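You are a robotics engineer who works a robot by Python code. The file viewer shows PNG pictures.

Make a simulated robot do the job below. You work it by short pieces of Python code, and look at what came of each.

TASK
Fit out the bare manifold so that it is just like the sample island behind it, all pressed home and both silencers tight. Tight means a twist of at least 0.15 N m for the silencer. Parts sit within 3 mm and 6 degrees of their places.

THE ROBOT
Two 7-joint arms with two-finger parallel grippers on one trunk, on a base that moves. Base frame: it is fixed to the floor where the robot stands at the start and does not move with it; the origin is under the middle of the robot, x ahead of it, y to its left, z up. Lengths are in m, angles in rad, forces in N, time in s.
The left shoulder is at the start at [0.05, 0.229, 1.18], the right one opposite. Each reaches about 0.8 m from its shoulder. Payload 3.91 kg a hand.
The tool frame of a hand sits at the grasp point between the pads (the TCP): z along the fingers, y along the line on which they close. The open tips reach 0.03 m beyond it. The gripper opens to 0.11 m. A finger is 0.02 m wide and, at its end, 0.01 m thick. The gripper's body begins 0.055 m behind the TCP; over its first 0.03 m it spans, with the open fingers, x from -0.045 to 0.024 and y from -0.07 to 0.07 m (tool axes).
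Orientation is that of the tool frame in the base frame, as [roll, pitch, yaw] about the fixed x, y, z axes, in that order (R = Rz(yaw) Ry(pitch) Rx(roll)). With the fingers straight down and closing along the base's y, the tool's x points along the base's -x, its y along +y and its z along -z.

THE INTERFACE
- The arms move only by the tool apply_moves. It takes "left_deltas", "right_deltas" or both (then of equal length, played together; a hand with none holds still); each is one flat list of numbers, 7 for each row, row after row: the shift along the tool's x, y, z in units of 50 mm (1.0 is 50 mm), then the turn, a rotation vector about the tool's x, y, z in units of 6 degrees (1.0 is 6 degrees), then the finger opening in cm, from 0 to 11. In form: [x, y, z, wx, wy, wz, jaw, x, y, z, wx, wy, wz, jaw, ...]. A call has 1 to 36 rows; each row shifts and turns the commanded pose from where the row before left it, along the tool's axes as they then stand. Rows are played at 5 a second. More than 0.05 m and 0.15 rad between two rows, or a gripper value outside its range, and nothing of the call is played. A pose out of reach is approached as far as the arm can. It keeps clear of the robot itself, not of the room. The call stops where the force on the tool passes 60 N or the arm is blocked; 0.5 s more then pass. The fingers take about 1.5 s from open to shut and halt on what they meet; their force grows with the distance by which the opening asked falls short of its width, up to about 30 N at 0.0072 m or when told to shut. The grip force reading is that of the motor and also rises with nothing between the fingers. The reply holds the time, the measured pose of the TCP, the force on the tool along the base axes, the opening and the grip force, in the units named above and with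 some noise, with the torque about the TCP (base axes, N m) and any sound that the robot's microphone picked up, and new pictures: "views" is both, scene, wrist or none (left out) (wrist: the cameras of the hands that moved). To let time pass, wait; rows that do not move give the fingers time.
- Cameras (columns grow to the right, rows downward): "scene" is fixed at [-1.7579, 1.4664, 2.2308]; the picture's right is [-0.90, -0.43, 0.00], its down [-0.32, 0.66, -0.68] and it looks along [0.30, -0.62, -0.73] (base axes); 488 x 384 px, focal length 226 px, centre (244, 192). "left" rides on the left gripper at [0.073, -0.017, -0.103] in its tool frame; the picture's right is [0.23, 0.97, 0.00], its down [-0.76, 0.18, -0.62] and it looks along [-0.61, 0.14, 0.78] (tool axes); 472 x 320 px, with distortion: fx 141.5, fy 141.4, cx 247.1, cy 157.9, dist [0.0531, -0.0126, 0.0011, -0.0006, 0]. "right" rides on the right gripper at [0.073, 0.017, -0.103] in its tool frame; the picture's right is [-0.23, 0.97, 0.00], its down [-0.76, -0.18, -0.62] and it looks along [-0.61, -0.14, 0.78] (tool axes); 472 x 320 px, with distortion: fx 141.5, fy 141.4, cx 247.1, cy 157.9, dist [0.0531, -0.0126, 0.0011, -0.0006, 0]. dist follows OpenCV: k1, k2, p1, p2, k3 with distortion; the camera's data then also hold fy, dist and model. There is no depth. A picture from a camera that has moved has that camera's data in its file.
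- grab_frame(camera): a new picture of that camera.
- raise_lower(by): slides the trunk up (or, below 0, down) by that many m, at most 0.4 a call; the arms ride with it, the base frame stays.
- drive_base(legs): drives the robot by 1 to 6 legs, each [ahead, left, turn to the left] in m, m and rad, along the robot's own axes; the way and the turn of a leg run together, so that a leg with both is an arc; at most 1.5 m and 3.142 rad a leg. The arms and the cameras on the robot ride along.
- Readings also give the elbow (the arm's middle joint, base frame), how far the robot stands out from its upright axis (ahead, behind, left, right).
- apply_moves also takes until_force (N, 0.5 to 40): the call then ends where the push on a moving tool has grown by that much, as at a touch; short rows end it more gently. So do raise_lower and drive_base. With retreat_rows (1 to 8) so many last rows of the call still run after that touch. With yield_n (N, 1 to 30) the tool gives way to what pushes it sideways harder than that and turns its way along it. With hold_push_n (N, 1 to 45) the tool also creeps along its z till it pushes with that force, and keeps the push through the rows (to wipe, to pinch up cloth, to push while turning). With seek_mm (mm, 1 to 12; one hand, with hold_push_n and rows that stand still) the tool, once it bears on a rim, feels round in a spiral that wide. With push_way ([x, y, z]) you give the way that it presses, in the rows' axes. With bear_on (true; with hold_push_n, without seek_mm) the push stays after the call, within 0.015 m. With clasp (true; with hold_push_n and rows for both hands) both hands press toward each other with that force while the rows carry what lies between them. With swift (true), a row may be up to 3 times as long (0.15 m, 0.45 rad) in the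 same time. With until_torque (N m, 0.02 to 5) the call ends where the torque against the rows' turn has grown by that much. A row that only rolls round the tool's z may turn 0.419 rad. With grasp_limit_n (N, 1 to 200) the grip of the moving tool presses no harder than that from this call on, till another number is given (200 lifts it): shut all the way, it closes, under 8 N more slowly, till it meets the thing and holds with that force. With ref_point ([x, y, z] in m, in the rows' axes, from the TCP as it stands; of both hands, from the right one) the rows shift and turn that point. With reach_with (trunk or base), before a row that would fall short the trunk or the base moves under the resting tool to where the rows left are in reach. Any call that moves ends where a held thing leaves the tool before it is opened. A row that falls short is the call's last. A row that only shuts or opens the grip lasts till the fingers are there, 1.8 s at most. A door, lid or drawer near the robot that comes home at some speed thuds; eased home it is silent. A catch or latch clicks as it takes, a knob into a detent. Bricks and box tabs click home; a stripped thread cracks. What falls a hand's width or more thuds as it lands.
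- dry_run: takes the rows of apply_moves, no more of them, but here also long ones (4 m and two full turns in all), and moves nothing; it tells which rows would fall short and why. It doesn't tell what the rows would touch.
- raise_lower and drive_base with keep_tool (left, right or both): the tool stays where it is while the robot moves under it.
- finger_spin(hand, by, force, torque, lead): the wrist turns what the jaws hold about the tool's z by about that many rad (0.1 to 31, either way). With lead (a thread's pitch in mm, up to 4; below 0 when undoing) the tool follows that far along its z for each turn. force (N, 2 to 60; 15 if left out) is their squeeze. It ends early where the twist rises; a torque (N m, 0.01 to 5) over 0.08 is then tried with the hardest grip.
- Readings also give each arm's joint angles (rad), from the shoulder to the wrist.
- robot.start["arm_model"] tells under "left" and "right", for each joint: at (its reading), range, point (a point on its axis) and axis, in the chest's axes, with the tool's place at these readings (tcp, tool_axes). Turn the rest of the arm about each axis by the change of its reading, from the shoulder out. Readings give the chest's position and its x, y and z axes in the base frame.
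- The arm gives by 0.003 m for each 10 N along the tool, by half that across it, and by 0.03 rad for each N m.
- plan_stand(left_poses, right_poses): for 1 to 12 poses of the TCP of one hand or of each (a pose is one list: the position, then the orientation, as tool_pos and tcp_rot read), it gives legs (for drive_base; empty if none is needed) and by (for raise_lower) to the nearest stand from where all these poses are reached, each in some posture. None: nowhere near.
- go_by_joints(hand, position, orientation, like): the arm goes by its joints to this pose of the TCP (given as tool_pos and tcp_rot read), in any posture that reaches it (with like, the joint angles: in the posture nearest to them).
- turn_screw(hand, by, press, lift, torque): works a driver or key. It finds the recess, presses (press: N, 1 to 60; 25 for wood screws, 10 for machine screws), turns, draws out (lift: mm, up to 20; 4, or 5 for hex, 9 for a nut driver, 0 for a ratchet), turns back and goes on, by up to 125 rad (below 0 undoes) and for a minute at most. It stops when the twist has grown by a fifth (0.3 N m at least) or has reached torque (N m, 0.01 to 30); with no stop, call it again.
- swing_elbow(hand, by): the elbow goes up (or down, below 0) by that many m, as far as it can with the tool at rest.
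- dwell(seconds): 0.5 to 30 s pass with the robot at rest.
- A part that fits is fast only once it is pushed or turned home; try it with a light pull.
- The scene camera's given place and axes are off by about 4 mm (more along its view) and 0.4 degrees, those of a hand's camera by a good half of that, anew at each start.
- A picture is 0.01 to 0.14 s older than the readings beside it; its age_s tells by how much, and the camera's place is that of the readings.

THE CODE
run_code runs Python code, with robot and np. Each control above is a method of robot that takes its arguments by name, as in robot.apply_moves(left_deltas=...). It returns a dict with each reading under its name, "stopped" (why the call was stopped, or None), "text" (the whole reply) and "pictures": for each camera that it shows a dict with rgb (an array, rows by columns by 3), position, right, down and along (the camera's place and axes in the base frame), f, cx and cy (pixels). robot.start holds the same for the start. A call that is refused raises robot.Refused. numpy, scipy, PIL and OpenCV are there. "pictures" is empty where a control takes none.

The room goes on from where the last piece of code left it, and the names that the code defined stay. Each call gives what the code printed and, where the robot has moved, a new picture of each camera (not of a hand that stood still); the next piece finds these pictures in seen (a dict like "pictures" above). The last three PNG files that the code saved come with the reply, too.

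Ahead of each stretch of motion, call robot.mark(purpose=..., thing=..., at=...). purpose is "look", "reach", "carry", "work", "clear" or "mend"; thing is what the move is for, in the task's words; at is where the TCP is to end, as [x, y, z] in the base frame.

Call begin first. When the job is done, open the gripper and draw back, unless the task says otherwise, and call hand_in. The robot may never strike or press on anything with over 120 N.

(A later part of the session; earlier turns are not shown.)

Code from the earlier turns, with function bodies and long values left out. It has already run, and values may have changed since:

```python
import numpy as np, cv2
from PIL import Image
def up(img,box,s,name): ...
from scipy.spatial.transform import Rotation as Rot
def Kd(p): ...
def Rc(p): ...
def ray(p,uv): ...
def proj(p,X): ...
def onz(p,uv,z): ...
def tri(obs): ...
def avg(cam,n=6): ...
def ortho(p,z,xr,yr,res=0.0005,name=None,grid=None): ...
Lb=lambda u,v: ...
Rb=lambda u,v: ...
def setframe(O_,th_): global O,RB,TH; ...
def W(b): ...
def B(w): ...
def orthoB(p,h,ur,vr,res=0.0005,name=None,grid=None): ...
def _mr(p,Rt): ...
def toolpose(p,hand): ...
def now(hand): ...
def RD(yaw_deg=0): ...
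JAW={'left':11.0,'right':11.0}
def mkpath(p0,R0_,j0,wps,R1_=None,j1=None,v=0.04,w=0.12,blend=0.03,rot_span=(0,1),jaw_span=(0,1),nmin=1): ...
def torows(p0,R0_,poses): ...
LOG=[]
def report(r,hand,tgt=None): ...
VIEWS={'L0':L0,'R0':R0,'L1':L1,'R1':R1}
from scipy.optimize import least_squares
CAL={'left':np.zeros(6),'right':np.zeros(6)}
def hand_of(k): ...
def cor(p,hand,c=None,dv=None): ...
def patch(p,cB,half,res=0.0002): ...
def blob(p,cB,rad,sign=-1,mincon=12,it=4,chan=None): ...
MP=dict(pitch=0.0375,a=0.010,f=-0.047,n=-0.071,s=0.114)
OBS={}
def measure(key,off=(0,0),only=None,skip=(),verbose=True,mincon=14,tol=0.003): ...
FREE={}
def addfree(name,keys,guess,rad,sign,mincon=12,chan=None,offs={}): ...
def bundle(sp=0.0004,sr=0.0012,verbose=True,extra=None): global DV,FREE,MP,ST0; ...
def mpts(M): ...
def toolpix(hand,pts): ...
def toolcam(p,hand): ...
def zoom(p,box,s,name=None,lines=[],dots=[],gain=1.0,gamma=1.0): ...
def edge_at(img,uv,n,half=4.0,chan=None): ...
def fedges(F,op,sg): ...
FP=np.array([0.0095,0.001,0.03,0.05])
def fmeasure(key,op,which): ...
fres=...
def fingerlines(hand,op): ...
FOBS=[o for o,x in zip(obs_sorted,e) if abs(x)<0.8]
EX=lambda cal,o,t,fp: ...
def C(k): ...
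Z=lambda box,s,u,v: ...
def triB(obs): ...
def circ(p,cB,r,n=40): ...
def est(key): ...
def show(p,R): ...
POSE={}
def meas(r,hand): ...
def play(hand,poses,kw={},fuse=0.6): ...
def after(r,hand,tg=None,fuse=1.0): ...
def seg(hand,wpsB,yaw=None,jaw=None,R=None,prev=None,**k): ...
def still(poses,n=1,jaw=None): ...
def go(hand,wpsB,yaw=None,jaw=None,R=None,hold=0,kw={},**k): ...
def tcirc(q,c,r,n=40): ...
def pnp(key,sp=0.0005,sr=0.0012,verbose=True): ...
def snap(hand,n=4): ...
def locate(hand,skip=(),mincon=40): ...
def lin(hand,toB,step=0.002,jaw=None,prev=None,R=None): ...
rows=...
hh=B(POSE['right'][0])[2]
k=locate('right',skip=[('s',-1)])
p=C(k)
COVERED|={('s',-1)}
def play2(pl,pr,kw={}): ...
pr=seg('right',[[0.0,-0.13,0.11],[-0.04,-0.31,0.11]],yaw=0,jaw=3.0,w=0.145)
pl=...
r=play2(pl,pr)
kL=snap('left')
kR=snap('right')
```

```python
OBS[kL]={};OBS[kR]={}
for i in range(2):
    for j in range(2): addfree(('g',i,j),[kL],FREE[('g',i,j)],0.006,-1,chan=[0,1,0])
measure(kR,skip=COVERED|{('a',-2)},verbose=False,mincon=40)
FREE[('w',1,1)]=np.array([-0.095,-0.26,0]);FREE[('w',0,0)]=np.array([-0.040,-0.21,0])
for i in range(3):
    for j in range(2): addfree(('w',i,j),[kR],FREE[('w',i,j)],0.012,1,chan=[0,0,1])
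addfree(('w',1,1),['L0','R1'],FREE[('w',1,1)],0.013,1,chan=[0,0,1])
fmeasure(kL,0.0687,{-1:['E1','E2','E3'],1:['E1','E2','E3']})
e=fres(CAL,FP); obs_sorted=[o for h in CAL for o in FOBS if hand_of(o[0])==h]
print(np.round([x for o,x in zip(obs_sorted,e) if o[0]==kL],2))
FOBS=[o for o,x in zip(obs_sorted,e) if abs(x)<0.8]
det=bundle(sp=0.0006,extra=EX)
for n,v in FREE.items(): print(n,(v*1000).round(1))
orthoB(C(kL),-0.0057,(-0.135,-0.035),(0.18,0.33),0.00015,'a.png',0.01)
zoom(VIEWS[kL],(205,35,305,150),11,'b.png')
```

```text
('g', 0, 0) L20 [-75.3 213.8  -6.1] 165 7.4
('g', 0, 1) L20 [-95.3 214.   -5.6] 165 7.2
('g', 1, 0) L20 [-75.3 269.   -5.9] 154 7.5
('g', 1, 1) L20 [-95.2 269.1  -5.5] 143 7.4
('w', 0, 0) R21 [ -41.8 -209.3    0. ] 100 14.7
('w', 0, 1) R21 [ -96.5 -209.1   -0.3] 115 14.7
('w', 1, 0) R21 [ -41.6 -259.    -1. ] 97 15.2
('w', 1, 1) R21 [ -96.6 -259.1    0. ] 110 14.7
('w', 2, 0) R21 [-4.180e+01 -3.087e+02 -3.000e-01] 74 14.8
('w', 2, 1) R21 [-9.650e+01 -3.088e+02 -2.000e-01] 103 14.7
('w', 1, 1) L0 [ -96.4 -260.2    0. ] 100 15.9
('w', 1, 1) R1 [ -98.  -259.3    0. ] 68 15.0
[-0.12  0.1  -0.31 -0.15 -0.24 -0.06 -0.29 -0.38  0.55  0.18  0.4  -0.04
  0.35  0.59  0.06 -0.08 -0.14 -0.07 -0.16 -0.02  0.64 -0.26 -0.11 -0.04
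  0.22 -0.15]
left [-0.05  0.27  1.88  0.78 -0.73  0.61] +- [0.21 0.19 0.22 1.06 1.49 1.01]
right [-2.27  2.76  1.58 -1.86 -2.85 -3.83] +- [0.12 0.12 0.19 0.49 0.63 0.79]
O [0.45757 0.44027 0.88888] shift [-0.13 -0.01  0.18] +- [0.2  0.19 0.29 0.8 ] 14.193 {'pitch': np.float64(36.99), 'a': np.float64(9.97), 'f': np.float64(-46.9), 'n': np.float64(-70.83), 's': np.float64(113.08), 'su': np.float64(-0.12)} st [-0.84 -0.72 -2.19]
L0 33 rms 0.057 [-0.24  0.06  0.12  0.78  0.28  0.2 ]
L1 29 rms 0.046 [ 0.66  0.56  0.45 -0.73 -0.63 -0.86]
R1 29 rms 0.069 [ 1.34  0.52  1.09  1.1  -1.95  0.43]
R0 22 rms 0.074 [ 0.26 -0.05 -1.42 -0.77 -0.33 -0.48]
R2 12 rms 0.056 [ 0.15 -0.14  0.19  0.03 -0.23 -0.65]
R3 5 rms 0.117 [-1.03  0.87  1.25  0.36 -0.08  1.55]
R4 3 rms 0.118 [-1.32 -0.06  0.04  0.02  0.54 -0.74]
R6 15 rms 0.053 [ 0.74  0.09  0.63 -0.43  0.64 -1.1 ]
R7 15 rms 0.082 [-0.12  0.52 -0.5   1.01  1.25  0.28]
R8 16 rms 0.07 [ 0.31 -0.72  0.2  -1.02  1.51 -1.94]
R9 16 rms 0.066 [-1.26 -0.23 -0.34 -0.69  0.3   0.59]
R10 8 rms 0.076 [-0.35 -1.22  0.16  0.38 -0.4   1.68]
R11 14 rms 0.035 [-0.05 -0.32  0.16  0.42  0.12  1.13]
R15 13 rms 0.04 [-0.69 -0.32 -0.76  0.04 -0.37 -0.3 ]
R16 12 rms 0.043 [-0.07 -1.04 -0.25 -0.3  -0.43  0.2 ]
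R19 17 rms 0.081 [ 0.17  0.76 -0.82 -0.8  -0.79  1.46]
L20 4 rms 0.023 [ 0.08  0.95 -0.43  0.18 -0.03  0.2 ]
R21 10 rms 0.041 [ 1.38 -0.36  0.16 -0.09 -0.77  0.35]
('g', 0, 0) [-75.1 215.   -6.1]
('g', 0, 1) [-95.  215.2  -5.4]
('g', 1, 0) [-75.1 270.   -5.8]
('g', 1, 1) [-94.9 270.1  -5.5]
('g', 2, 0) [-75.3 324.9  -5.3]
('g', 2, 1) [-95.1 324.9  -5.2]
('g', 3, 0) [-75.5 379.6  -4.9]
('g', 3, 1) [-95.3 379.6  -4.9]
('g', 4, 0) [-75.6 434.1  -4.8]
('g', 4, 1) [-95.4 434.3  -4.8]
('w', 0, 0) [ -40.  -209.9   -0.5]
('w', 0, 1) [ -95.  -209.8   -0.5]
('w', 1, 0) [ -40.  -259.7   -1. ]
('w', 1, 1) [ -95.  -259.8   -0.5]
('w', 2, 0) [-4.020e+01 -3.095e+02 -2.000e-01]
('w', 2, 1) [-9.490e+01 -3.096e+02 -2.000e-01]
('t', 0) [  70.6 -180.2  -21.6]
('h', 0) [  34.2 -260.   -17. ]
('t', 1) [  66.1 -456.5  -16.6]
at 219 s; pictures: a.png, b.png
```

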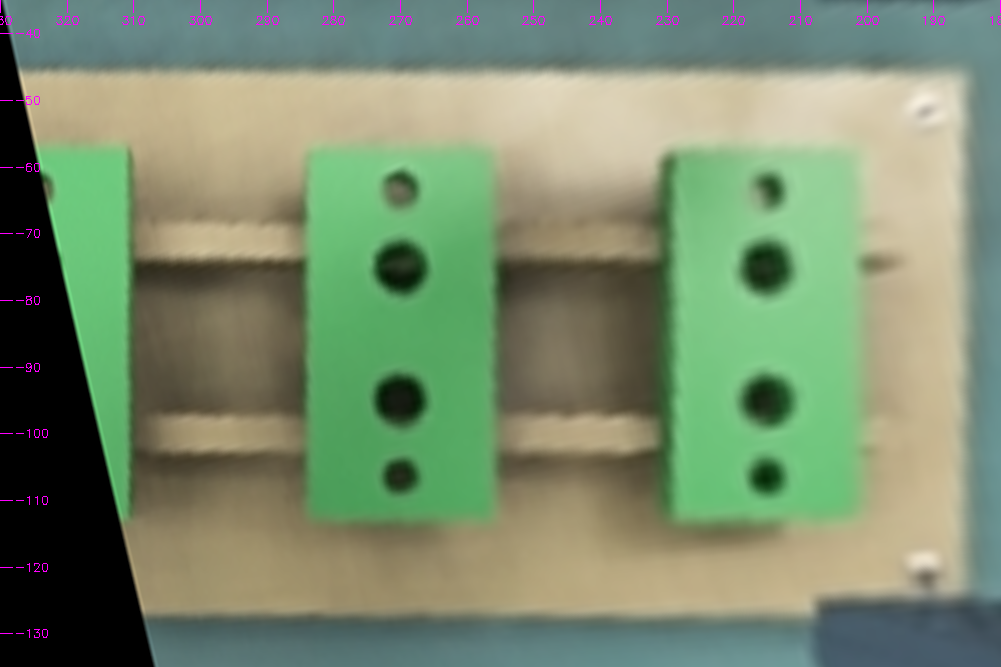

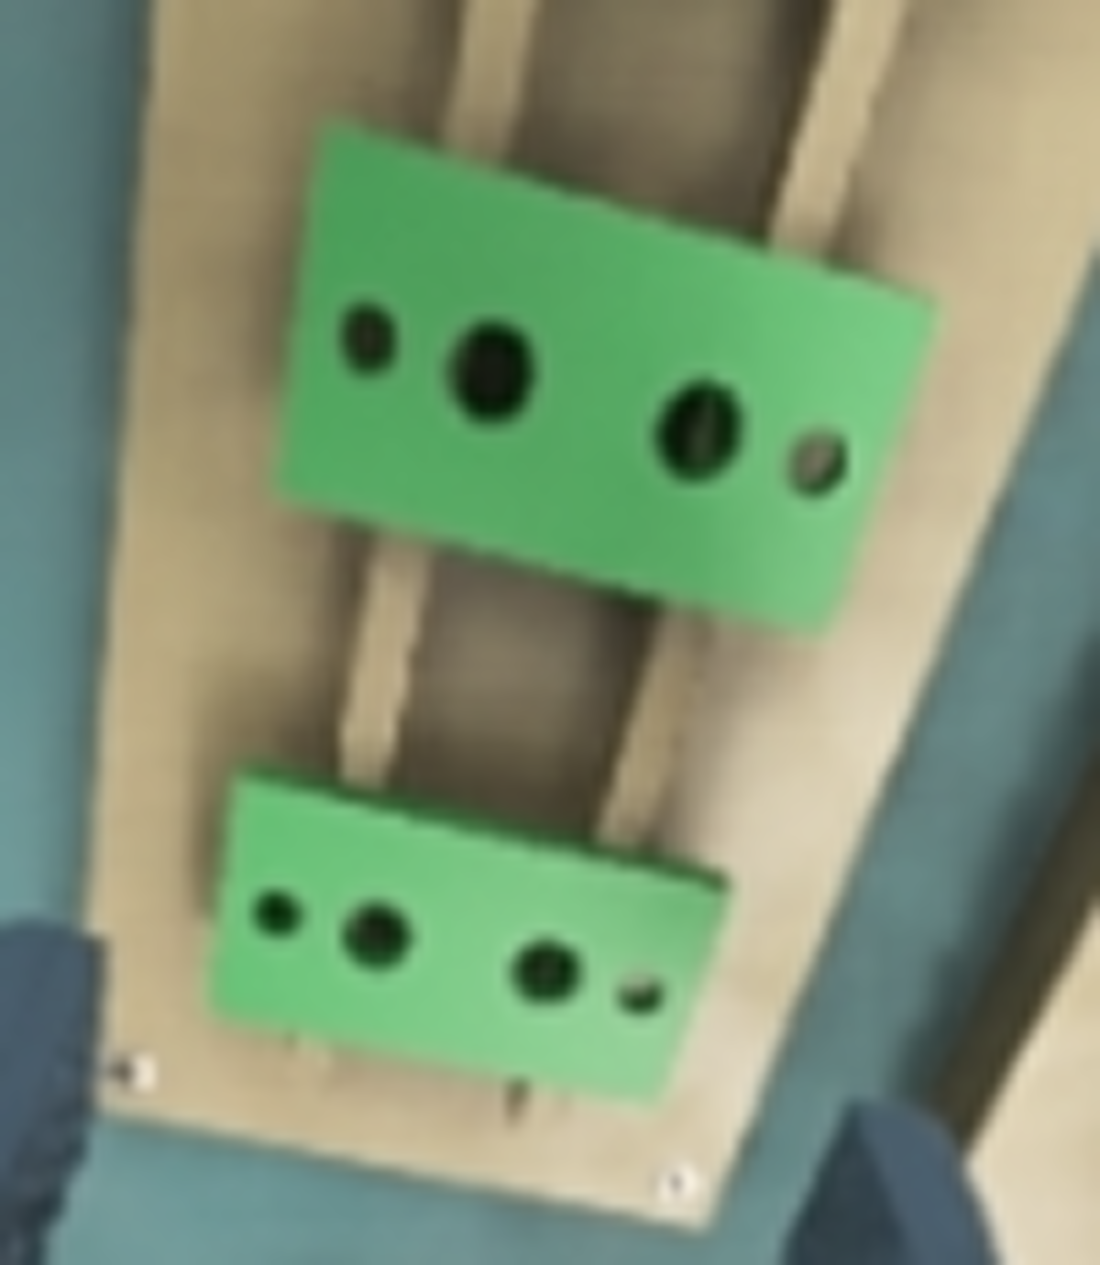

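```python
def side(p,v,ur,hr,res=0.0001):
    us=np.arange(ur[0],ur[1],res);hs=np.arange(hr[1],hr[0],-res);U,H=np.meshgrid(us,hs)
    uv=proj(p,W(np.stack([U,np.full_like(U,v),H],-1))).astype(np.float32)
    im=cv2.remap(p['rgb'],uv[...,0],uv[...,1],cv2.INTER_CUBIC).copy()
    for x in np.arange(np.ceil(hr[0]/0.002)*0.002,hr[1],0.002):
        r=int(round((hr[1]-x)/res)); cv2.line(im,(0,r),(25,r),(255,0,255),1); cv2.putText(im,'%.0f'%(x*1000),(27,r+4),0,0.4,(255,0,255),1)
    return im
ims=[side(C('L20'),0.229,(-0.12,-0.05),(-0.024,0.002)),side(C('R6'),0.201,(-0.12,-0.05),(-0.024,0.002)),side(C('R12'),0.201,(-0.12,-0.05),(-0.024,0.002)),side(C('R12'),0.256,(-0.12,-0.05),(-0.024,0.002))]
Image.fromarray(np.vstack([np.hstack(ims[:2]),np.hstack(ims[2:])])).save('a.png')
ims=[side(C('R6'),-0.037,(-0.035,0.035),(-0.008,0.018)),side(C('R16'),0.0,(-0.035,0.035),(-0.008,0.018)),side(C('R19'),0.0,(-0.035,0.035),(-0.008,0.018)),side(C('R11'),0.0,(-0.035,0.035),(-0.008,0.018))]
Image.fromarray(np.vstack([np.hstack(ims[:2]),np.hstack(ims[2:])])).save('b.png')
```

```text
at 219 s; pictures: a.png, b.png
```

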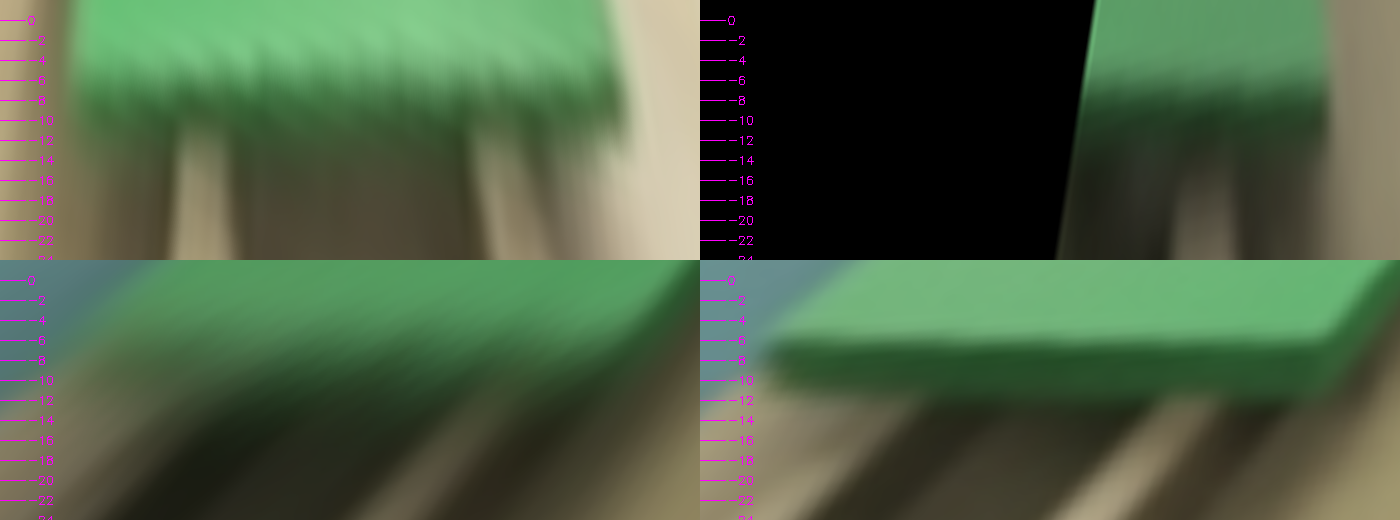

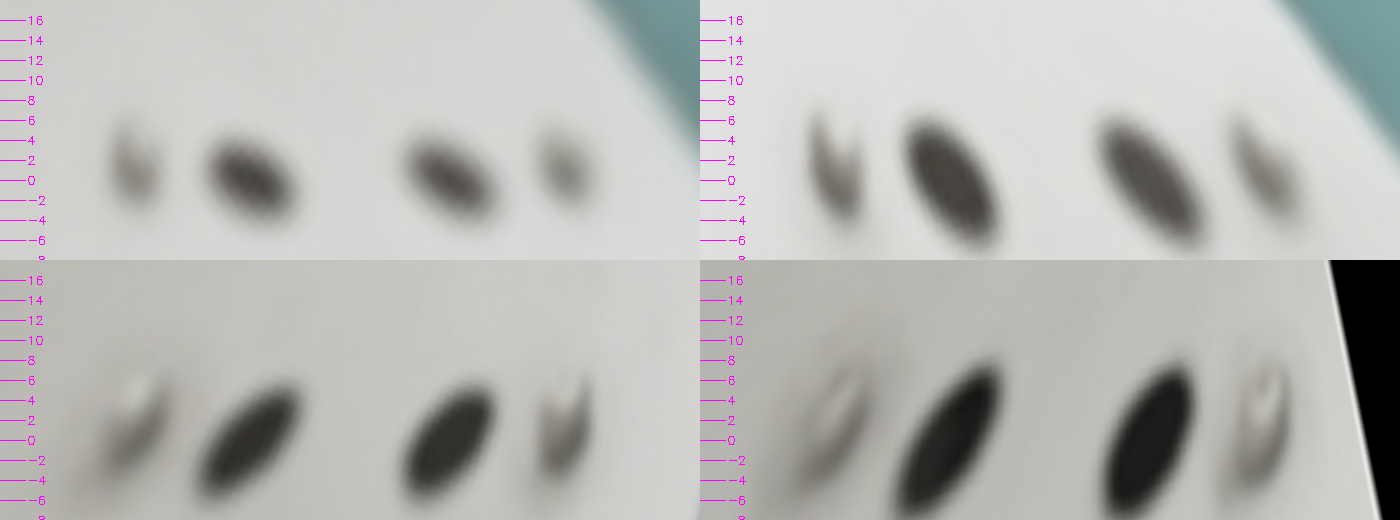

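```python
POSE['left']=est(kL);POSE['right']=est(kR)
GK=[(-0.0851,0.2151+0.055*i) for i in range(5)]
GT=-0.006
robot.mark(purpose='reach',thing='gasket',at=list(W([*GK[0],0.020])))
r=go('left',[[*GK[0],0.0215]],yaw=-90,jaw=6.6,v=0.02,hold=1)
def locg(idx):
    k=snap('left');OBS[k]={};p=cor(VIEWS[k],'left')
    for i in idx:
        for j in range(2):
            b=blob(p,FREE[('g',i,j)],0.006,-1,40,chan=[0,1,0])
            if b: OBS[k][('g',i,j)]=b[1]
    POSE['left']=pnp(k);return k
k=locg(range(0,3))
p=C(k)
def rect(p,c,a,b): return proj(p,W(np.array(c)+np.array([[a,b,0],[a,-b,0],[-a,-b,0],[-a,b,0],[a,b,0]])))
zoom(VIEWS[k],(180,90,320,180),10,'a.png',[rect(p,[*GK[0],GT],0.028,0.014)]+fingerlines('left',0.066))
```

```text
left t 220.4 stop: None meas [-86.9  216.12  21.42] [-1.100e-01  5.000e-02 -9.012e+01] F [-0.5 -0.1 -0.9] M [ 0.    0.02 -0.01] open 0.0665 grip 0.1
   err [-1.8   1.02 -0.08]
    ["left joints allow a turn about the tool's z of: [2.443, -3.491]"]
L22 4 pts rms 0.054 dv [ 0.29  0.19 -0.04 -0.08 -0.02  0.32] pose [-86.35 216.59  21.39] [-1.200e-01  4.000e-02 -9.003e+01]
at 220 s; pictures: scene, left, a.png
```

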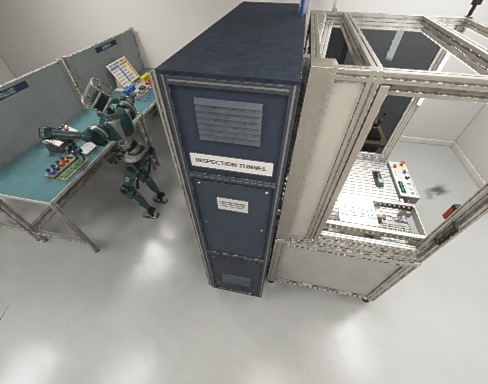

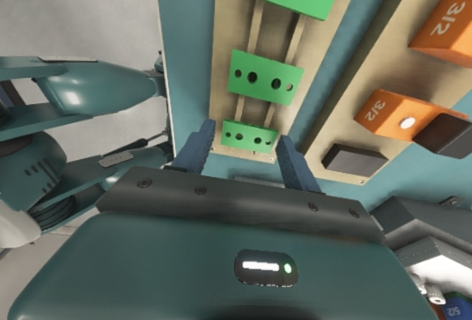

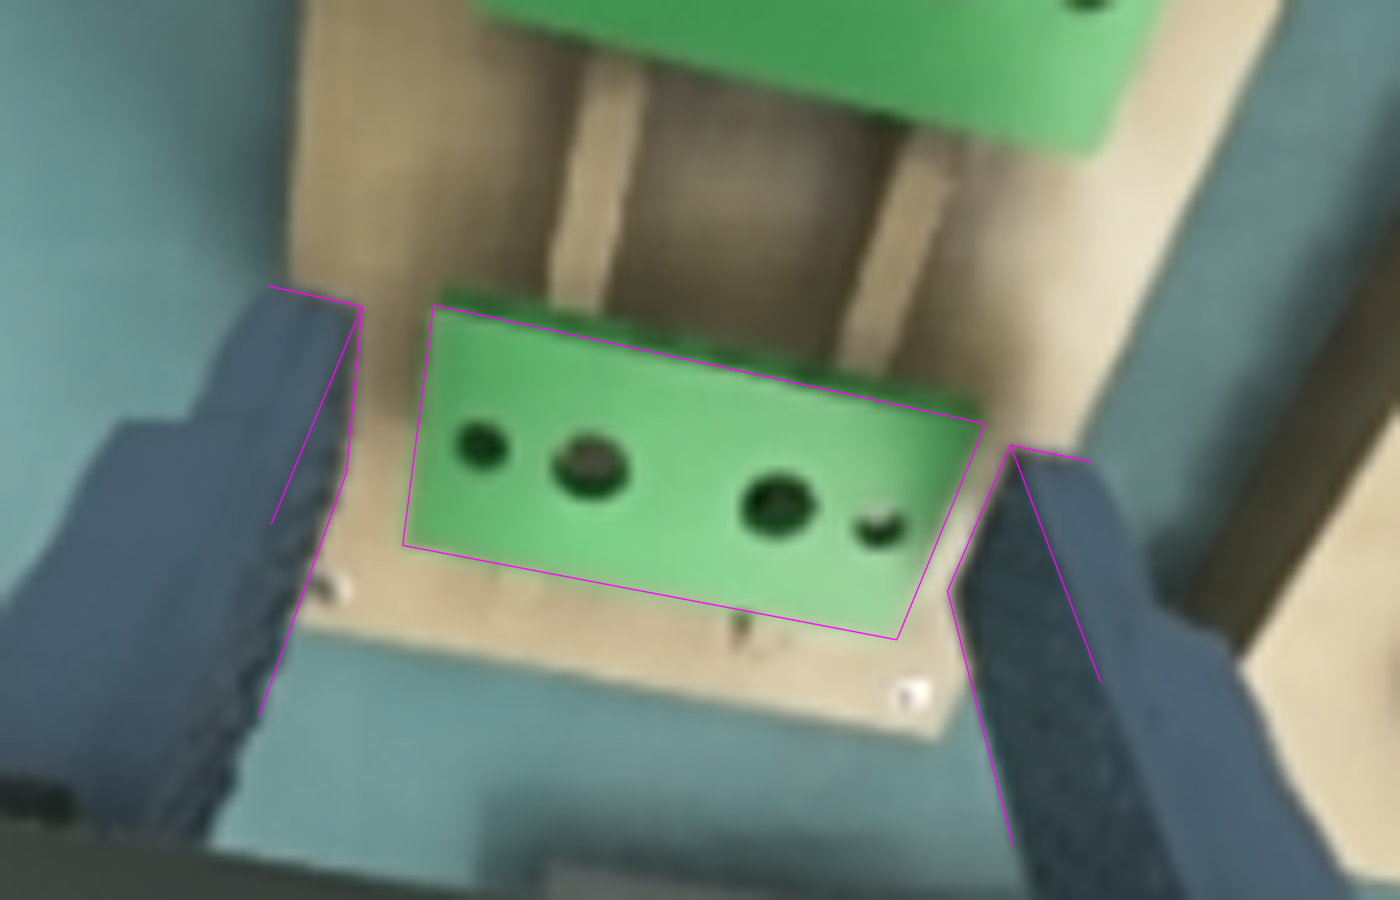

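```python
ps=seg('left',[[*GK[0],0.0198]],yaw=-90,jaw=6.2,nmin=2)
ps=still(ps,1,jaw=0.0)
r=play('left',ps,kw=dict(grasp_limit_n=15))
def fitrect(p,img,X0,ex,ey,ez,a,b,freeh=False,edges=(0,1,2,3),half=3.0,verbose=False,chan=None,rng=0.7):
    """rectangle +-a along ex, +-b along ey about X0; returns shifts (ex,ey,ez,turn)"""
    x=np.zeros(4)
    def pt(x,e,s):
        l=[(a,b*s),(-a,b*s),(a*s,b),(a*s,-b)][e];c,sn=np.cos(x[3]),np.sin(x[3])
        return X0+ex*(x[0]+c*l[0]-sn*l[1])+ey*(x[1]+sn*l[0]+c*l[1])+ez*x[2]
    for it in range(3):
        ob=[]
        for e in edges:
            for s in np.linspace(-rng,rng,7 if (b if e<2 else a)<0.02 else 13):
                A=proj(p,pt(x,e,s));Bq=proj(p,pt(x,e,s+0.01));t=(Bq-A)/np.linalg.norm(Bq-A);n=np.array([-t[1],t[0]])
                if not(4<A[0]<467 and 4<A[1]<315): continue
                m=edge_at(img,A,n,half)
                if m: ob.append((e,s,m[0],n))
        f=lambda x:np.r_[[(proj(p,pt(x,e,s))-m)@n/0.15 for e,s,m,n in ob],x[2]/(0.003 if freeh else 1e-5),x[:2]/0.01]
        s_=least_squares(f,x,x_scale=[1e-3,1e-3,1e-3,1e-2],loss='cauchy');x=s_.x
    if verbose:
        for e in edges: print(e,np.round([r_*0.15 for o,r_ in zip(ob,s_.fun) if o[0]==e],2))
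    return x
k=snap('left');q=toolcam(VIEWS[k],'left')
ex,ey,ez=np.eye(3)
x=fitrect(q,VIEWS[k]['rgb'],np.array([0,0,0.0258]),ex,ey,ez,0.014,0.028,verbose=True);print(x*1000)
def trect(q,x,z,a,b):
    c,s=np.cos(x[3]),np.sin(x[3]);L=np.array([[a,b],[a,-b],[-a,-b],[-a,b],[a,b]])@np.array([[c,s],[-s,c]])+x[:2]
    return proj(q,np.c_[L,np.full(5,z+x[2])])
zoom(VIEWS[k],(180,90,320,180),10,'a.png',[trect(q,x,0.0258,0.014,0.028)])
```

```text
left t 221.9 stop: None meas [-84.04 213.54  21.05] [-3.000e-02  4.000e-02 -9.007e+01] F [-0.1  0.3 -0.1] M [-0.02  0.   -0.04] open 0.0559 grip 14.9
   err [ 1.06 -1.56  1.25]
    ["left joints allow a turn about the tool's z of: [2.618, -3.316]"]
0 [-0.09  0.06  0.24  0.09 -0.06 -0.09 -0.06 -0.09  0.16  0.26  0.1  -0.
  1.34]
1 [ 0.23  0.15 -0.2   0.02 -0.02  0.21 -0.1  -0.04 -0.33 -0.14 -0.06 -0.2
  0.12]
2 [-0.19  0.26 -0.06  0.31  0.19 -0.79  0.48]
3 [ 0.35 -0.08 -0.11 -0.03  0.03 -0.1   0.28]
[ 1.55093478e+00 -4.73833045e-02  5.78720616e-05 -8.28356170e-01]
at 222 s; pictures: scene, left, a.png
```

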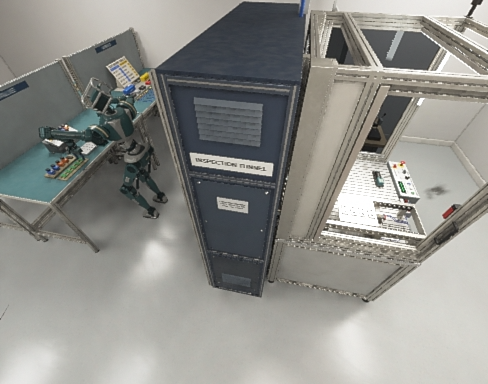

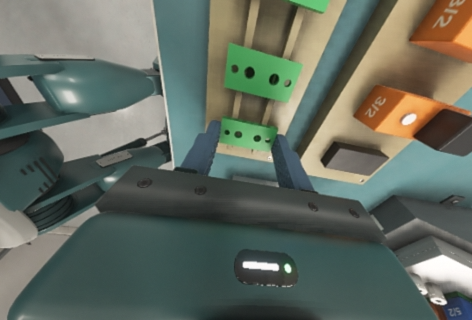

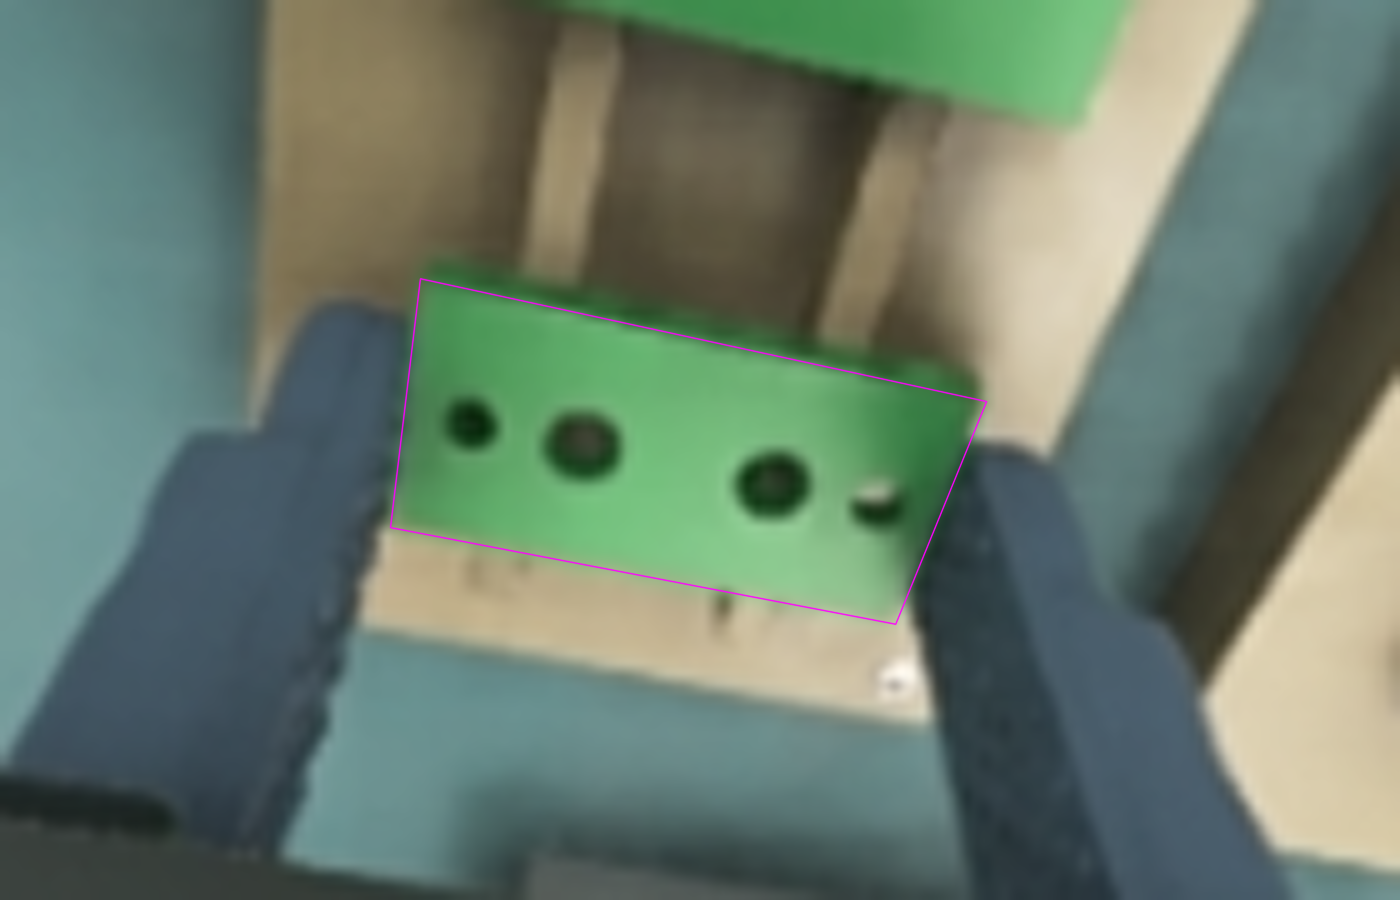

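```python
print(show(*est('L20')))
OBS[k]={};p=cor(VIEWS[k],'left')
for j in range(2):
    b=blob(p,FREE[('g',1,j)],0.006,-1,40,chan=[0,1,0]);OBS[k][('g',1,j)]=b[1]
t,Rt=pnp(k)
print('raw',show(*toolpose(VIEWS[k],'left')),B(r['left_tool_pos'])*1000)
print('free z',fitrect(q,VIEWS[k]['rgb'],np.array([0,0,0.0265]),ex,ey,ez,0.014,0.028,freeh=True)*1000)
for kk in ['L20','L22',k]:
    p=C(kk)
    for i in range(2):
        print(kk,i,(fitrect(p,VIEWS[kk]['rgb'],W([*GK[i],GT]),RB[:,0],RB[:,1],RB[:,2],0.028,0.014,freeh=True)*1000).round(2),(fitrect(p,VIEWS[kk]['rgb'],W([*GK[i],GT]),RB[:,0],RB[:,1],RB[:,2],0.028,0.014)*1000).round(2))
kG=k
```

```text
(array([-84.69, 216.26,  61.72]), array([ 8.000e-02, -7.000e-02, -8.993e+01]))
L23 2 pts rms 0.052 dv [-0.    0.28 -0.22 -0.03  0.02  0.11] pose [-83.59 213.99  20.96] [-2.000e-02  2.000e-02 -8.993e+01]
raw (array([-83.65, 213.73,  21.18]), array([-2.000e-02,  2.000e-02, -8.993e+01])) [-84.43323307 213.34393067  20.91592926]
free z [ 1.53967098 -0.03876771 -0.6724913  -1.18140325]
L20 0 [0.02 0.01 0.44 3.21] [ 0.08 -0.18  0.    3.53]
L20 1 [ 0.11 -0.09  0.8   2.89] [ 0.14 -0.16  0.    3.79]
L22 0 [ 0.06 -0.23 -0.14  1.04] [ 0.05 -0.15 -0.    0.9 ]
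L22 1 [ 0.23 -0.26  0.01 -1.16] [ 0.24 -0.26  0.   -1.17]
L23 0 [1.45 0.38 1.   2.59] [ 1.46 -0.13  0.    1.65]
L23 1 [ 0.01 -0.24  0.77  1.47] [ 0.05 -0.35  0.   -1.27]
at 222 s; pictures: none, as the robot has not moved
```

```python
POSE['left']=(W([-0.0838,0.2137,0.0206]),RD(-90))
GIN=np.array([0.00138,0.0,0.0261])
def stv(k): return k*MP['pitch']
robot.mark(purpose='carry',thing='gasket',at=list(W([0,stv(-2)-GIN[0],0.031])))
def play(hand,poses,kw={},fuse=0.0):
    p0,R0_=POSE[hand]
    r=robot.apply_moves(**{hand+'_deltas':torows(p0,R0_,poses)},**kw)
    JAW[hand]=poses[-1][2]
    after(r,hand,poses[-1],fuse if not (r['stopped'] or 'hold_push_n' in kw) else 1.0)
    return r
def after(r,hand,tg=None,fuse=1.0):
    pm,Rm=meas(r,hand)
    if tg is not None and fuse<1:
        POSE[hand]=(tg[0]+fuse*(pm-tg[0]),Rot.from_matrix([tg[1],Rm]).mean([1-fuse,fuse+1e-9]).as_matrix())
    else: POSE[hand]=(pm,Rm)
    print(hand,'t',r.get('clock'),'stop:',r['stopped'],'meas',*show(pm,Rm),'F',(np.array(r[hand+'_wrist_force'])@RB).round(1),'M',(np.array(r[hand+'_moment'])@RB).round(2),'open',r[hand+'_opening'],'grip',r[hand+'_finger_force'],('err %s'%((B(pm)-B(tg[0]))*1000).round(2) if tg is not None else ''))
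    extra=[l for l in r['text'].split('\n') if not l.startswith(('left_','right_','clock','trunk','robot x','stands','chest','left joints','right joints'))]
    if extra: print('   ',extra)
    LOG.append(r)
np.set_printoptions(suppress=True)
def look(hand,skip=(),mincon=40):
    key=snap(hand)
    measure(key,skip=set(skip)|COVERED,verbose=False,mincon=mincon)
    t,Rt=pnp(key); print('   vision-cmd',((B(t)-B(POSE[hand][0]))*1000).round(2))
    return key
c=B(POSE['left'][0]);T=[0,stv(-2)-GIN[0]]
ps=seg('left',[[c[0],c[1],0.085],T+[0.085],T+[0.041]],yaw=-90,v=0.04,blend=0.04)
r=play('left',still(ps,3))
print(r['left_joint angles'],r['left_elbow'])
k=look('left',skip=[('a',-2),('b',-2)])
q=toolcam(VIEWS[k],'left')
x=fitrect(q,VIEWS[k]['rgb'],np.array([0,0,0.0261]),ex,ey,ez,0.014,0.028);print(x*1000)
zoom(VIEWS[k],(150,60,320,180),8,'a.png',[trect(q,x,0.0261,0.014,0.028)])
```

```text
left t 223.8 stop: None meas [-57.23 119.1   83.84] [  0.03   0.06 -90.14] F [-0.3 -0.  -0.1] M [-0.    0.03  0.  ] open 0.0559 grip 15.0 err [-57.23 194.47  42.84]
    ['left hand out of reach, approached as far as the arm can: row 7 (row 7: joint 1, 2 at its end (1 is at the shoulder); short by 0.025 m and 0.0 rad)']
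[-1.15, 2.567, 1.019, 1.979, 1.791, -1.159, -0.307] [0.2101, 0.7659, 1.2796]
  drop [('a', 1)]
L24 7 pts rms 0.085 dv [-0.55  1.27 -0.72  0.25  0.68  0.51] pose [-57.18 119.98  82.74] [  0.05   0.09 -90.04]
   vision-cmd [-57.18 195.35  41.74]
[ 1.71531031  0.02218867  0.00001981 -9.59265219]
at 224 s; pictures: scene, left, a.png
```

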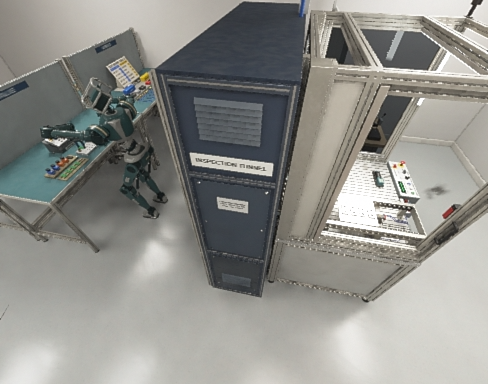

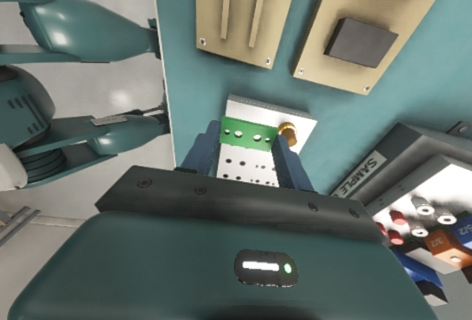

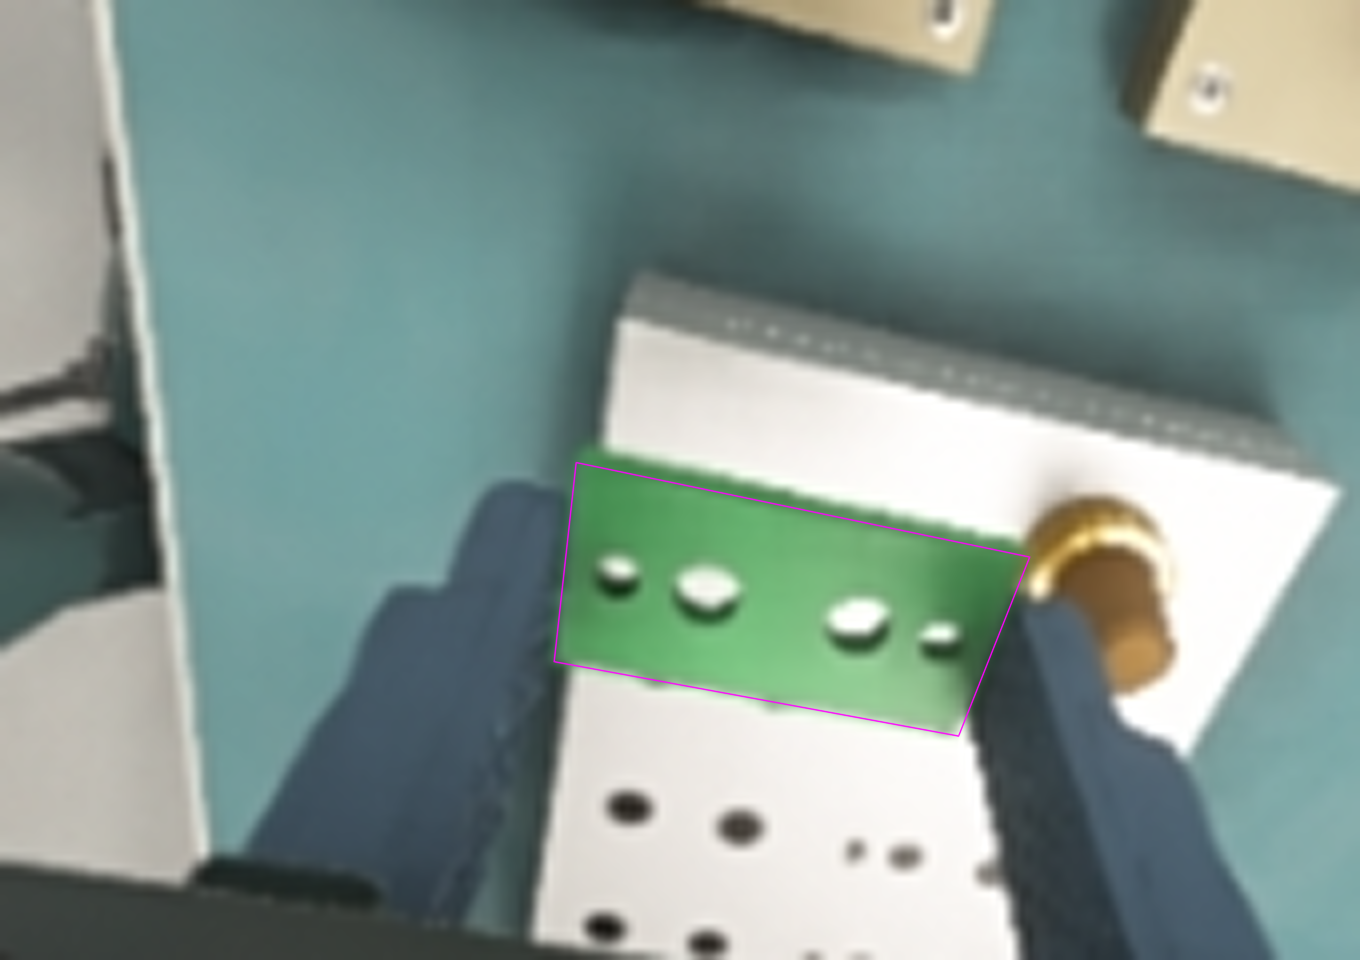

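```python
POSE['left']=est(k);kL24=k
AM=robot.start['arm_model']
def fk(hand,q,allp=False):
    m=AM[hand];T=np.eye(4);P=[]
    for i in range(7):
        a=np.array(m['axis'][i]);a=a/np.linalg.norm(a);pt=np.array(m['point'][i])
        P.append((T@np.r_[pt,1])[:3])
        R=Rot.from_rotvec(a*(q[i]-m['at'][i])).as_matrix();D=np.eye(4);D[:3,:3]=R;D[:3,3]=pt-R@pt;T=T@D
    p=(T@np.r_[m['tcp'],1])[:3];R=T[:3,:3]@np.array(m['tool_axes']).T
    cR=np.array(LOG[-1]['chest axes']).T;cp=np.array(LOG[-1]['chest position'])
    if allp: return cR@p+cp,cR@R,np.array(P)@cR.T+cp
    return cR@p+cp,cR@R
def ik(hand,p,R,q0,wq=0.002):
    rg=np.array(AM[hand]['range'])
    def f(q):
        a,b=fk(hand,q);return np.r_[(a-p)*5,Rot.from_matrix(R.T@b).as_rotvec(),(q-q0)*wq]
    s=least_squares(f,np.clip(q0,rg[:,0]+0.021,rg[:,1]-0.021),bounds=(rg[:,0]+0.02,rg[:,1]-0.02));return s.x,np.linalg.norm(s.fun[:6])
q0=np.array(LOG[-1]['left_joint angles']);print(B(fk('left',q0)[0]))
Tg=W([0,stv(-2)-0.0015,0.10])
print(robot.dry_run(left_deltas=torows(*POSE['left'],[(Tg,RD(-90),0)]))['text'])
for seed in [[1.45,0.0,1.5,1.3,1.6,-1.5,-0.3],[1.45,0.0,-1.5,1.3,1.6,-1.5,-0.3],[1.45,0.0,-1.5,1.3,-1.6,1.5,-0.3],[1.45,0.0,-1.5,1.3,1.6,-1.5,-2.3],[1.45,0.0,1.5,1.3,-1.6,1.5,-0.3],[1.,0.0,-1.0,1.3,1.6,-1.5,0]]:
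    q1,e=ik('left',Tg,RD(-90),np.array(seed))
    path=[fk('left',q0+(q1-q0)*t,True) for t in np.linspace(0,1,7)]
    print(q1.round(2),round(e,4),'elbow',B(path[-1][2][3]).round(2))
    print('    ',[tuple(B(x[0]).round(2).tolist()) for x in path])
```

```text
[-0.05695473  0.11937858  0.0829357 ]
left hand would fall short: row 1 (row 1: joint 1, 2 at its end (1 is at the shoulder); short by 0.204 m and 0.0 rad; another posture of the arm reaches the last pose; with reach_with the robot looks for a place from which the rows are in reach)
[ 1.38 -0.38  2.55  0.05  2.84 -1.85 -1.23] 1.6377 elbow [-0.13  0.12  0.22]
     [(-0.06, 0.12, 0.08), (0.04, 0.28, 0.39), (-0.14, 0.53, 0.58), (-0.36, 0.73, 0.44), (-0.34, 0.75, 0.11), (-0.08, 0.52, -0.07), (0.12, 0.16, 0.06)]
[ 1.55  0.02 -1.54  1.32  1.55 -1.59 -0.27] 0.0 elbow [-0.1   0.21  0.28]
     [(-0.06, 0.12, 0.08), (-0.01, 0.35, 0.15), (-0.05, 0.48, 0.11), (-0.05, 0.42, 0.02), (0.0, 0.24, -0.01), (0.02, 0.04, 0.04), (0.0, -0.08, 0.1)]
[ 1.75  0.06 -1.79  1.58 -1.57  1.34 -2.98] 0.3005 elbow [-0.1   0.22  0.34]
     [(-0.06, 0.12, 0.08), (0.09, 0.33, 0.19), (0.09, 0.46, 0.24), (0.1, 0.38, 0.2), (0.08, 0.12, 0.2), (-0.04, -0.08, 0.15), (-0.03, -0.08, 0.1)]
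[ 1.54  0.02 -1.52  1.32  1.53 -1.61 -0.27] 0.0 elbow [-0.1   0.21  0.28]
     [(-0.06, 0.12, 0.08), (-0.01, 0.35, 0.15), (-0.05, 0.48, 0.11), (-0.05, 0.43, 0.02), (0.0, 0.24, -0.02), (0.02, 0.05, 0.04), (0.0, -0.08, 0.1)]
[ 1.17 -0.1  -1.01  1.32 -2.16  1.99  2.74] 0.0 elbow [-0.12  0.18  0.18]
     [(-0.06, 0.12, 0.08), (0.12, 0.31, 0.22), (0.11, 0.46, 0.29), (0.08, 0.42, 0.21), (0.07, 0.22, 0.11), (0.02, 0.01, 0.06), (0.0, -0.08, 0.1)]
[ 1.37 -0.01 -1.3   1.32  1.31 -1.78 -0.3 ] 0.0 elbow [-0.11  0.2   0.23]
     [(-0.06, 0.12, 0.08), (-0.0, 0.35, 0.15), (-0.06, 0.49, 0.12), (-0.07, 0.45, 0.01), (-0.01, 0.28, -0.03), (0.02, 0.07, 0.02), (-0.0, -0.08, 0.1)]
at 224 s; pictures: scene
```

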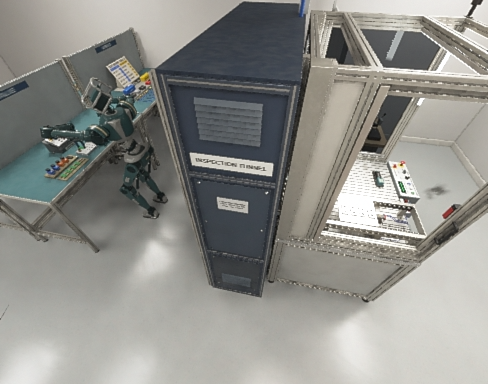

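```python
def follow(q,pA,pB,R,n=8):
    for t in np.linspace(0,1,n+1)[1:]: q,e=ik('left',pA+(pB-pA)*t,R,q,wq=0.01)
    return q,e
p0=POSE['left'][0]
res=[]
for A in [(-0.1,0.2,0.2),(-0.12,0.28,0.22),(-0.14,0.33,0.22),(-0.14,0.40,0.24),(-0.2,0.3,0.22),(-0.22,0.25,0.22)]:
    qA,e=follow(q0,p0,W(A),RD(-90))
    for Bp,seed in [((0,-0.075,0.2),[1.6,0.0,-1.6,1.3,1.6,-1.6,-0.3]),((-0.1,0.2,0.22),[1.6,0.6,-1.6,1.9,1.6,-1.6,-0.3]),(A,[1.5,1.2,-1.5,2.0,1.6,-1.6,-0.8])]:
        qB,e2=ik('left',W(Bp),RD(-90),np.array(seed))
        P=np.array([B(fk('left',qA+(qB-qA)*t)[0]) for t in np.linspace(0,1,21)])
        tilt=max(np.degrees(np.arccos(-fk('left',qA+(qB-qA)*t)[1][2,2])) for t in np.linspace(0,1,21))
        a,b=np.array(A),np.array(Bp);d=b-a;tt=np.clip((P-a)@d/max(d@d,1e-9),0,1);dev=np.linalg.norm(P-a-tt[:,None]*d,axis=1).max()
        print(A,qA.round(2),Bp,qB.round(2),'dev %.2f minh %.2f maxu %.2f maxv %.2f tilt %.0f'%(dev,P[:,2].min(),P[:,0].max(),P[:,1].max(),tilt),round(e+e2,3))
```

```text
code44:12: RuntimeWarning: invalid value encountered in arccos
  tilt=max(np.degrees(np.arccos(-fk('left',qA+(qB-qA)*t)[1][2,2])) for t in np.linspace(0,1,21))
(-0.1, 0.2, 0.2) [-0.84  2.22  1.09  2.14  1.99 -1.45 -0.47] (0, -0.075, 0.2) [ 1.74  0.   -1.48  1.26  1.71 -1.71 -0.29] dev 0.20 minh 0.11 maxu 0.03 maxv 0.40 tilt nan 0.0
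(-0.1, 0.2, 0.2) [-0.84  2.22  1.09  2.14  1.99 -1.45 -0.47] (-0.1, 0.2, 0.22) [ 1.81  0.96 -1.41  2.12  1.88 -1.79 -0.36] dev 0.16 minh 0.19 maxu -0.10 maxv 0.35 tilt nan 0.0
(-0.1, 0.2, 0.2) [-0.84  2.22  1.09  2.14  1.99 -1.45 -0.47] (-0.1, 0.2, 0.2) [ 1.74  0.97 -1.4   2.15  1.82 -1.77 -0.36] dev 0.16 minh 0.18 maxu -0.10 maxv 0.35 tilt nan 0.0
(-0.12, 0.28, 0.22) [-0.72  1.94  1.06  2.17  1.97 -1.65 -0.65] (0, -0.075, 0.2) [ 1.74  0.   -1.48  1.26  1.71 -1.71 -0.29] dev 0.13 minh 0.12 maxu 0.01 maxv 0.38 tilt nan 0.0
(-0.12, 0.28, 0.22) [-0.72  1.94  1.06  2.17  1.97 -1.65 -0.65] (-0.1, 0.2, 0.22) [ 1.81  0.96 -1.41  2.12  1.88 -1.79 -0.36] dev 0.07 minh 0.19 maxu -0.10 maxv 0.35 tilt nan 0.0
(-0.12, 0.28, 0.22) [-0.72  1.94  1.06  2.17  1.97 -1.65 -0.65] (-0.12, 0.28, 0.22) [ 1.76  1.23 -1.34  2.17  1.87 -1.87 -0.57] dev 0.08 minh 0.20 maxu -0.12 maxv 0.36 tilt nan 0.0
(-0.14, 0.33, 0.22) [-0.67  1.75  1.05  2.19  1.91 -1.79 -0.77] (0, -0.075, 0.2) [ 1.74  0.   -1.48  1.26  1.71 -1.71 -0.29] dev 0.12 minh 0.12 maxu 0.00 maxv 0.38 tilt nan 0.0
(-0.14, 0.33, 0.22) [-0.67  1.75  1.05  2.19  1.91 -1.79 -0.77] (-0.1, 0.2, 0.22) [ 1.81  0.96 -1.41  2.12  1.88 -1.79 -0.36] dev 0.03 minh 0.19 maxu -0.10 maxv 0.35 tilt nan 0.0
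(-0.14, 0.33, 0.22) [-0.67  1.75  1.05  2.19  1.91 -1.79 -0.77] (-0.14, 0.33, 0.22) [ 1.74  1.41 -1.3   2.19  1.86 -1.91 -0.73] dev 0.04 minh 0.21 maxu -0.14 maxv 0.36 tilt nan 0.0
(-0.14, 0.4, 0.24) [-0.62  1.62  1.09  2.05  1.84 -1.96 -1.  ] (0, -0.075, 0.2) [ 1.74  0.   -1.48  1.26  1.71 -1.71 -0.29] dev 0.13 minh 0.11 maxu 0.01 maxv 0.43 tilt nan 0.0
(-0.14, 0.4, 0.24) [-0.62  1.62  1.09  2.05  1.84 -1.96 -1.  ] (-0.1, 0.2, 0.22) [ 1.81  0.96 -1.41  2.12  1.88 -1.79 -0.36] dev 0.04 minh 0.19 maxu -0.10 maxv 0.40 tilt nan 0.0
(-0.14, 0.4, 0.24) [-0.62  1.62  1.09  2.05  1.84 -1.96 -1.  ] (-0.14, 0.4, 0.24) [ 2.02  1.53 -1.54  2.05  1.82 -1.99 -0.99] dev 0.01 minh 0.23 maxu -0.14 maxv 0.41 tilt nan 0.0
(-0.2, 0.3, 0.22) [-0.6   1.67  1.11  2.42  2.02 -1.83 -0.58] (0, -0.075, 0.2) [ 1.74  0.   -1.48  1.26  1.71 -1.71 -0.29] dev 0.11 minh 0.15 maxu -0.00 maxv 0.34 tilt nan 0.0
(-0.2, 0.3, 0.22) [-0.6   1.67  1.11  2.42  2.02 -1.83 -0.58] (-0.1, 0.2, 0.22) [ 1.81  0.96 -1.41  2.12  1.88 -1.79 -0.36] dev 0.03 minh 0.20 maxu -0.10 maxv 0.31 tilt nan 0.0
(-0.2, 0.3, 0.22) [-0.6   1.67  1.11  2.42  2.02 -1.83 -0.58] (-0.2, 0.3, 0.22) [ 1.78  1.48 -1.25  2.42  2.   -1.9  -0.55] dev 0.02 minh 0.22 maxu -0.20 maxv 0.31 tilt nan 0.0
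(-0.22, 0.25, 0.22) [-0.6   1.84  1.13  2.49  2.13 -1.69 -0.4 ] (0, -0.075, 0.2) [ 1.74  0.   -1.48  1.26  1.71 -1.71 -0.29] dev 0.13 minh 0.17 maxu -0.00 maxv 0.31 tilt 51 0.022
(-0.22, 0.25, 0.22) [-0.6   1.84  1.13  2.49  2.13 -1.69 -0.4 ] (-0.1, 0.2, 0.22) [ 1.81  0.96 -1.41  2.12  1.88 -1.79 -0.36] dev 0.05 minh 0.20 maxu -0.10 maxv 0.29 tilt 21 0.022
(-0.22, 0.25, 0.22) [-0.6   1.84  1.13  2.49  2.13 -1.69 -0.4 ] (-0.22, 0.25, 0.22) [ 1.61  1.29 -1.01  2.49  2.09 -1.91 -0.27] dev 0.04 minh 0.21 maxu -0.22 maxv 0.28 tilt 9 0.044
at 224 s; pictures: none, as the robot has not moved
```

```python
robot.mark(purpose='mend',thing='gasket',at=list(W([-0.09,0.17,0.2])))
ps=seg('left',[[-0.12,0.275,0.22]],yaw=-90,v=0.045)
d=robot.dry_run(left_deltas=torows(*POSE['left'],ps));print(d['text'])
if 'every row' in d['text']:
    r=play('left',ps,kw=dict(views='none'),fuse=1.0);print(r['left_joint angles'])
    qA=np.array(r['left_joint angles'])
    Bp=W([-0.09,0.17,0.2])
    qB,e2=ik('left',Bp,RD(-90),np.array([1.6,0.8,-1.45,2.05,1.7,-1.75,-0.33]))
    P=np.array([B(fk('left',qA+(qB-qA)*t)[0]) for t in np.linspace(0,1,11)]);print(qB.round(2),e2,P.round(3))
```

```text
every row is in reach
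left t 225.9 stop: None meas [-120.4   274.35  220.42] [ -0.08   0.06 -90.12] F [-0.6 -0.2  0.3] M [-0.01  0.01  0.04] open 0.0559 grip 14.5 err [-0.4  -0.65  0.42]
[-0.649, 1.981, 0.972, 2.176, 1.993, -1.607, -0.654]
[ 1.7   0.85 -1.36  2.09  1.8  -1.79 -0.29] 6.186070398864386e-07 [[-0.12   0.274  0.221]
 [-0.125  0.313  0.222]
 [-0.132  0.337  0.216]
 [-0.135  0.345  0.203]
 [-0.132  0.337  0.19 ]
 [-0.124  0.316  0.18 ]
 [-0.114  0.285  0.175]
 [-0.105  0.249  0.177]
 [-0.098  0.215  0.182]
 [-0.094  0.187  0.191]
 [-0.09   0.17   0.2  ]]
at 226 s; pictures: scene, left
```

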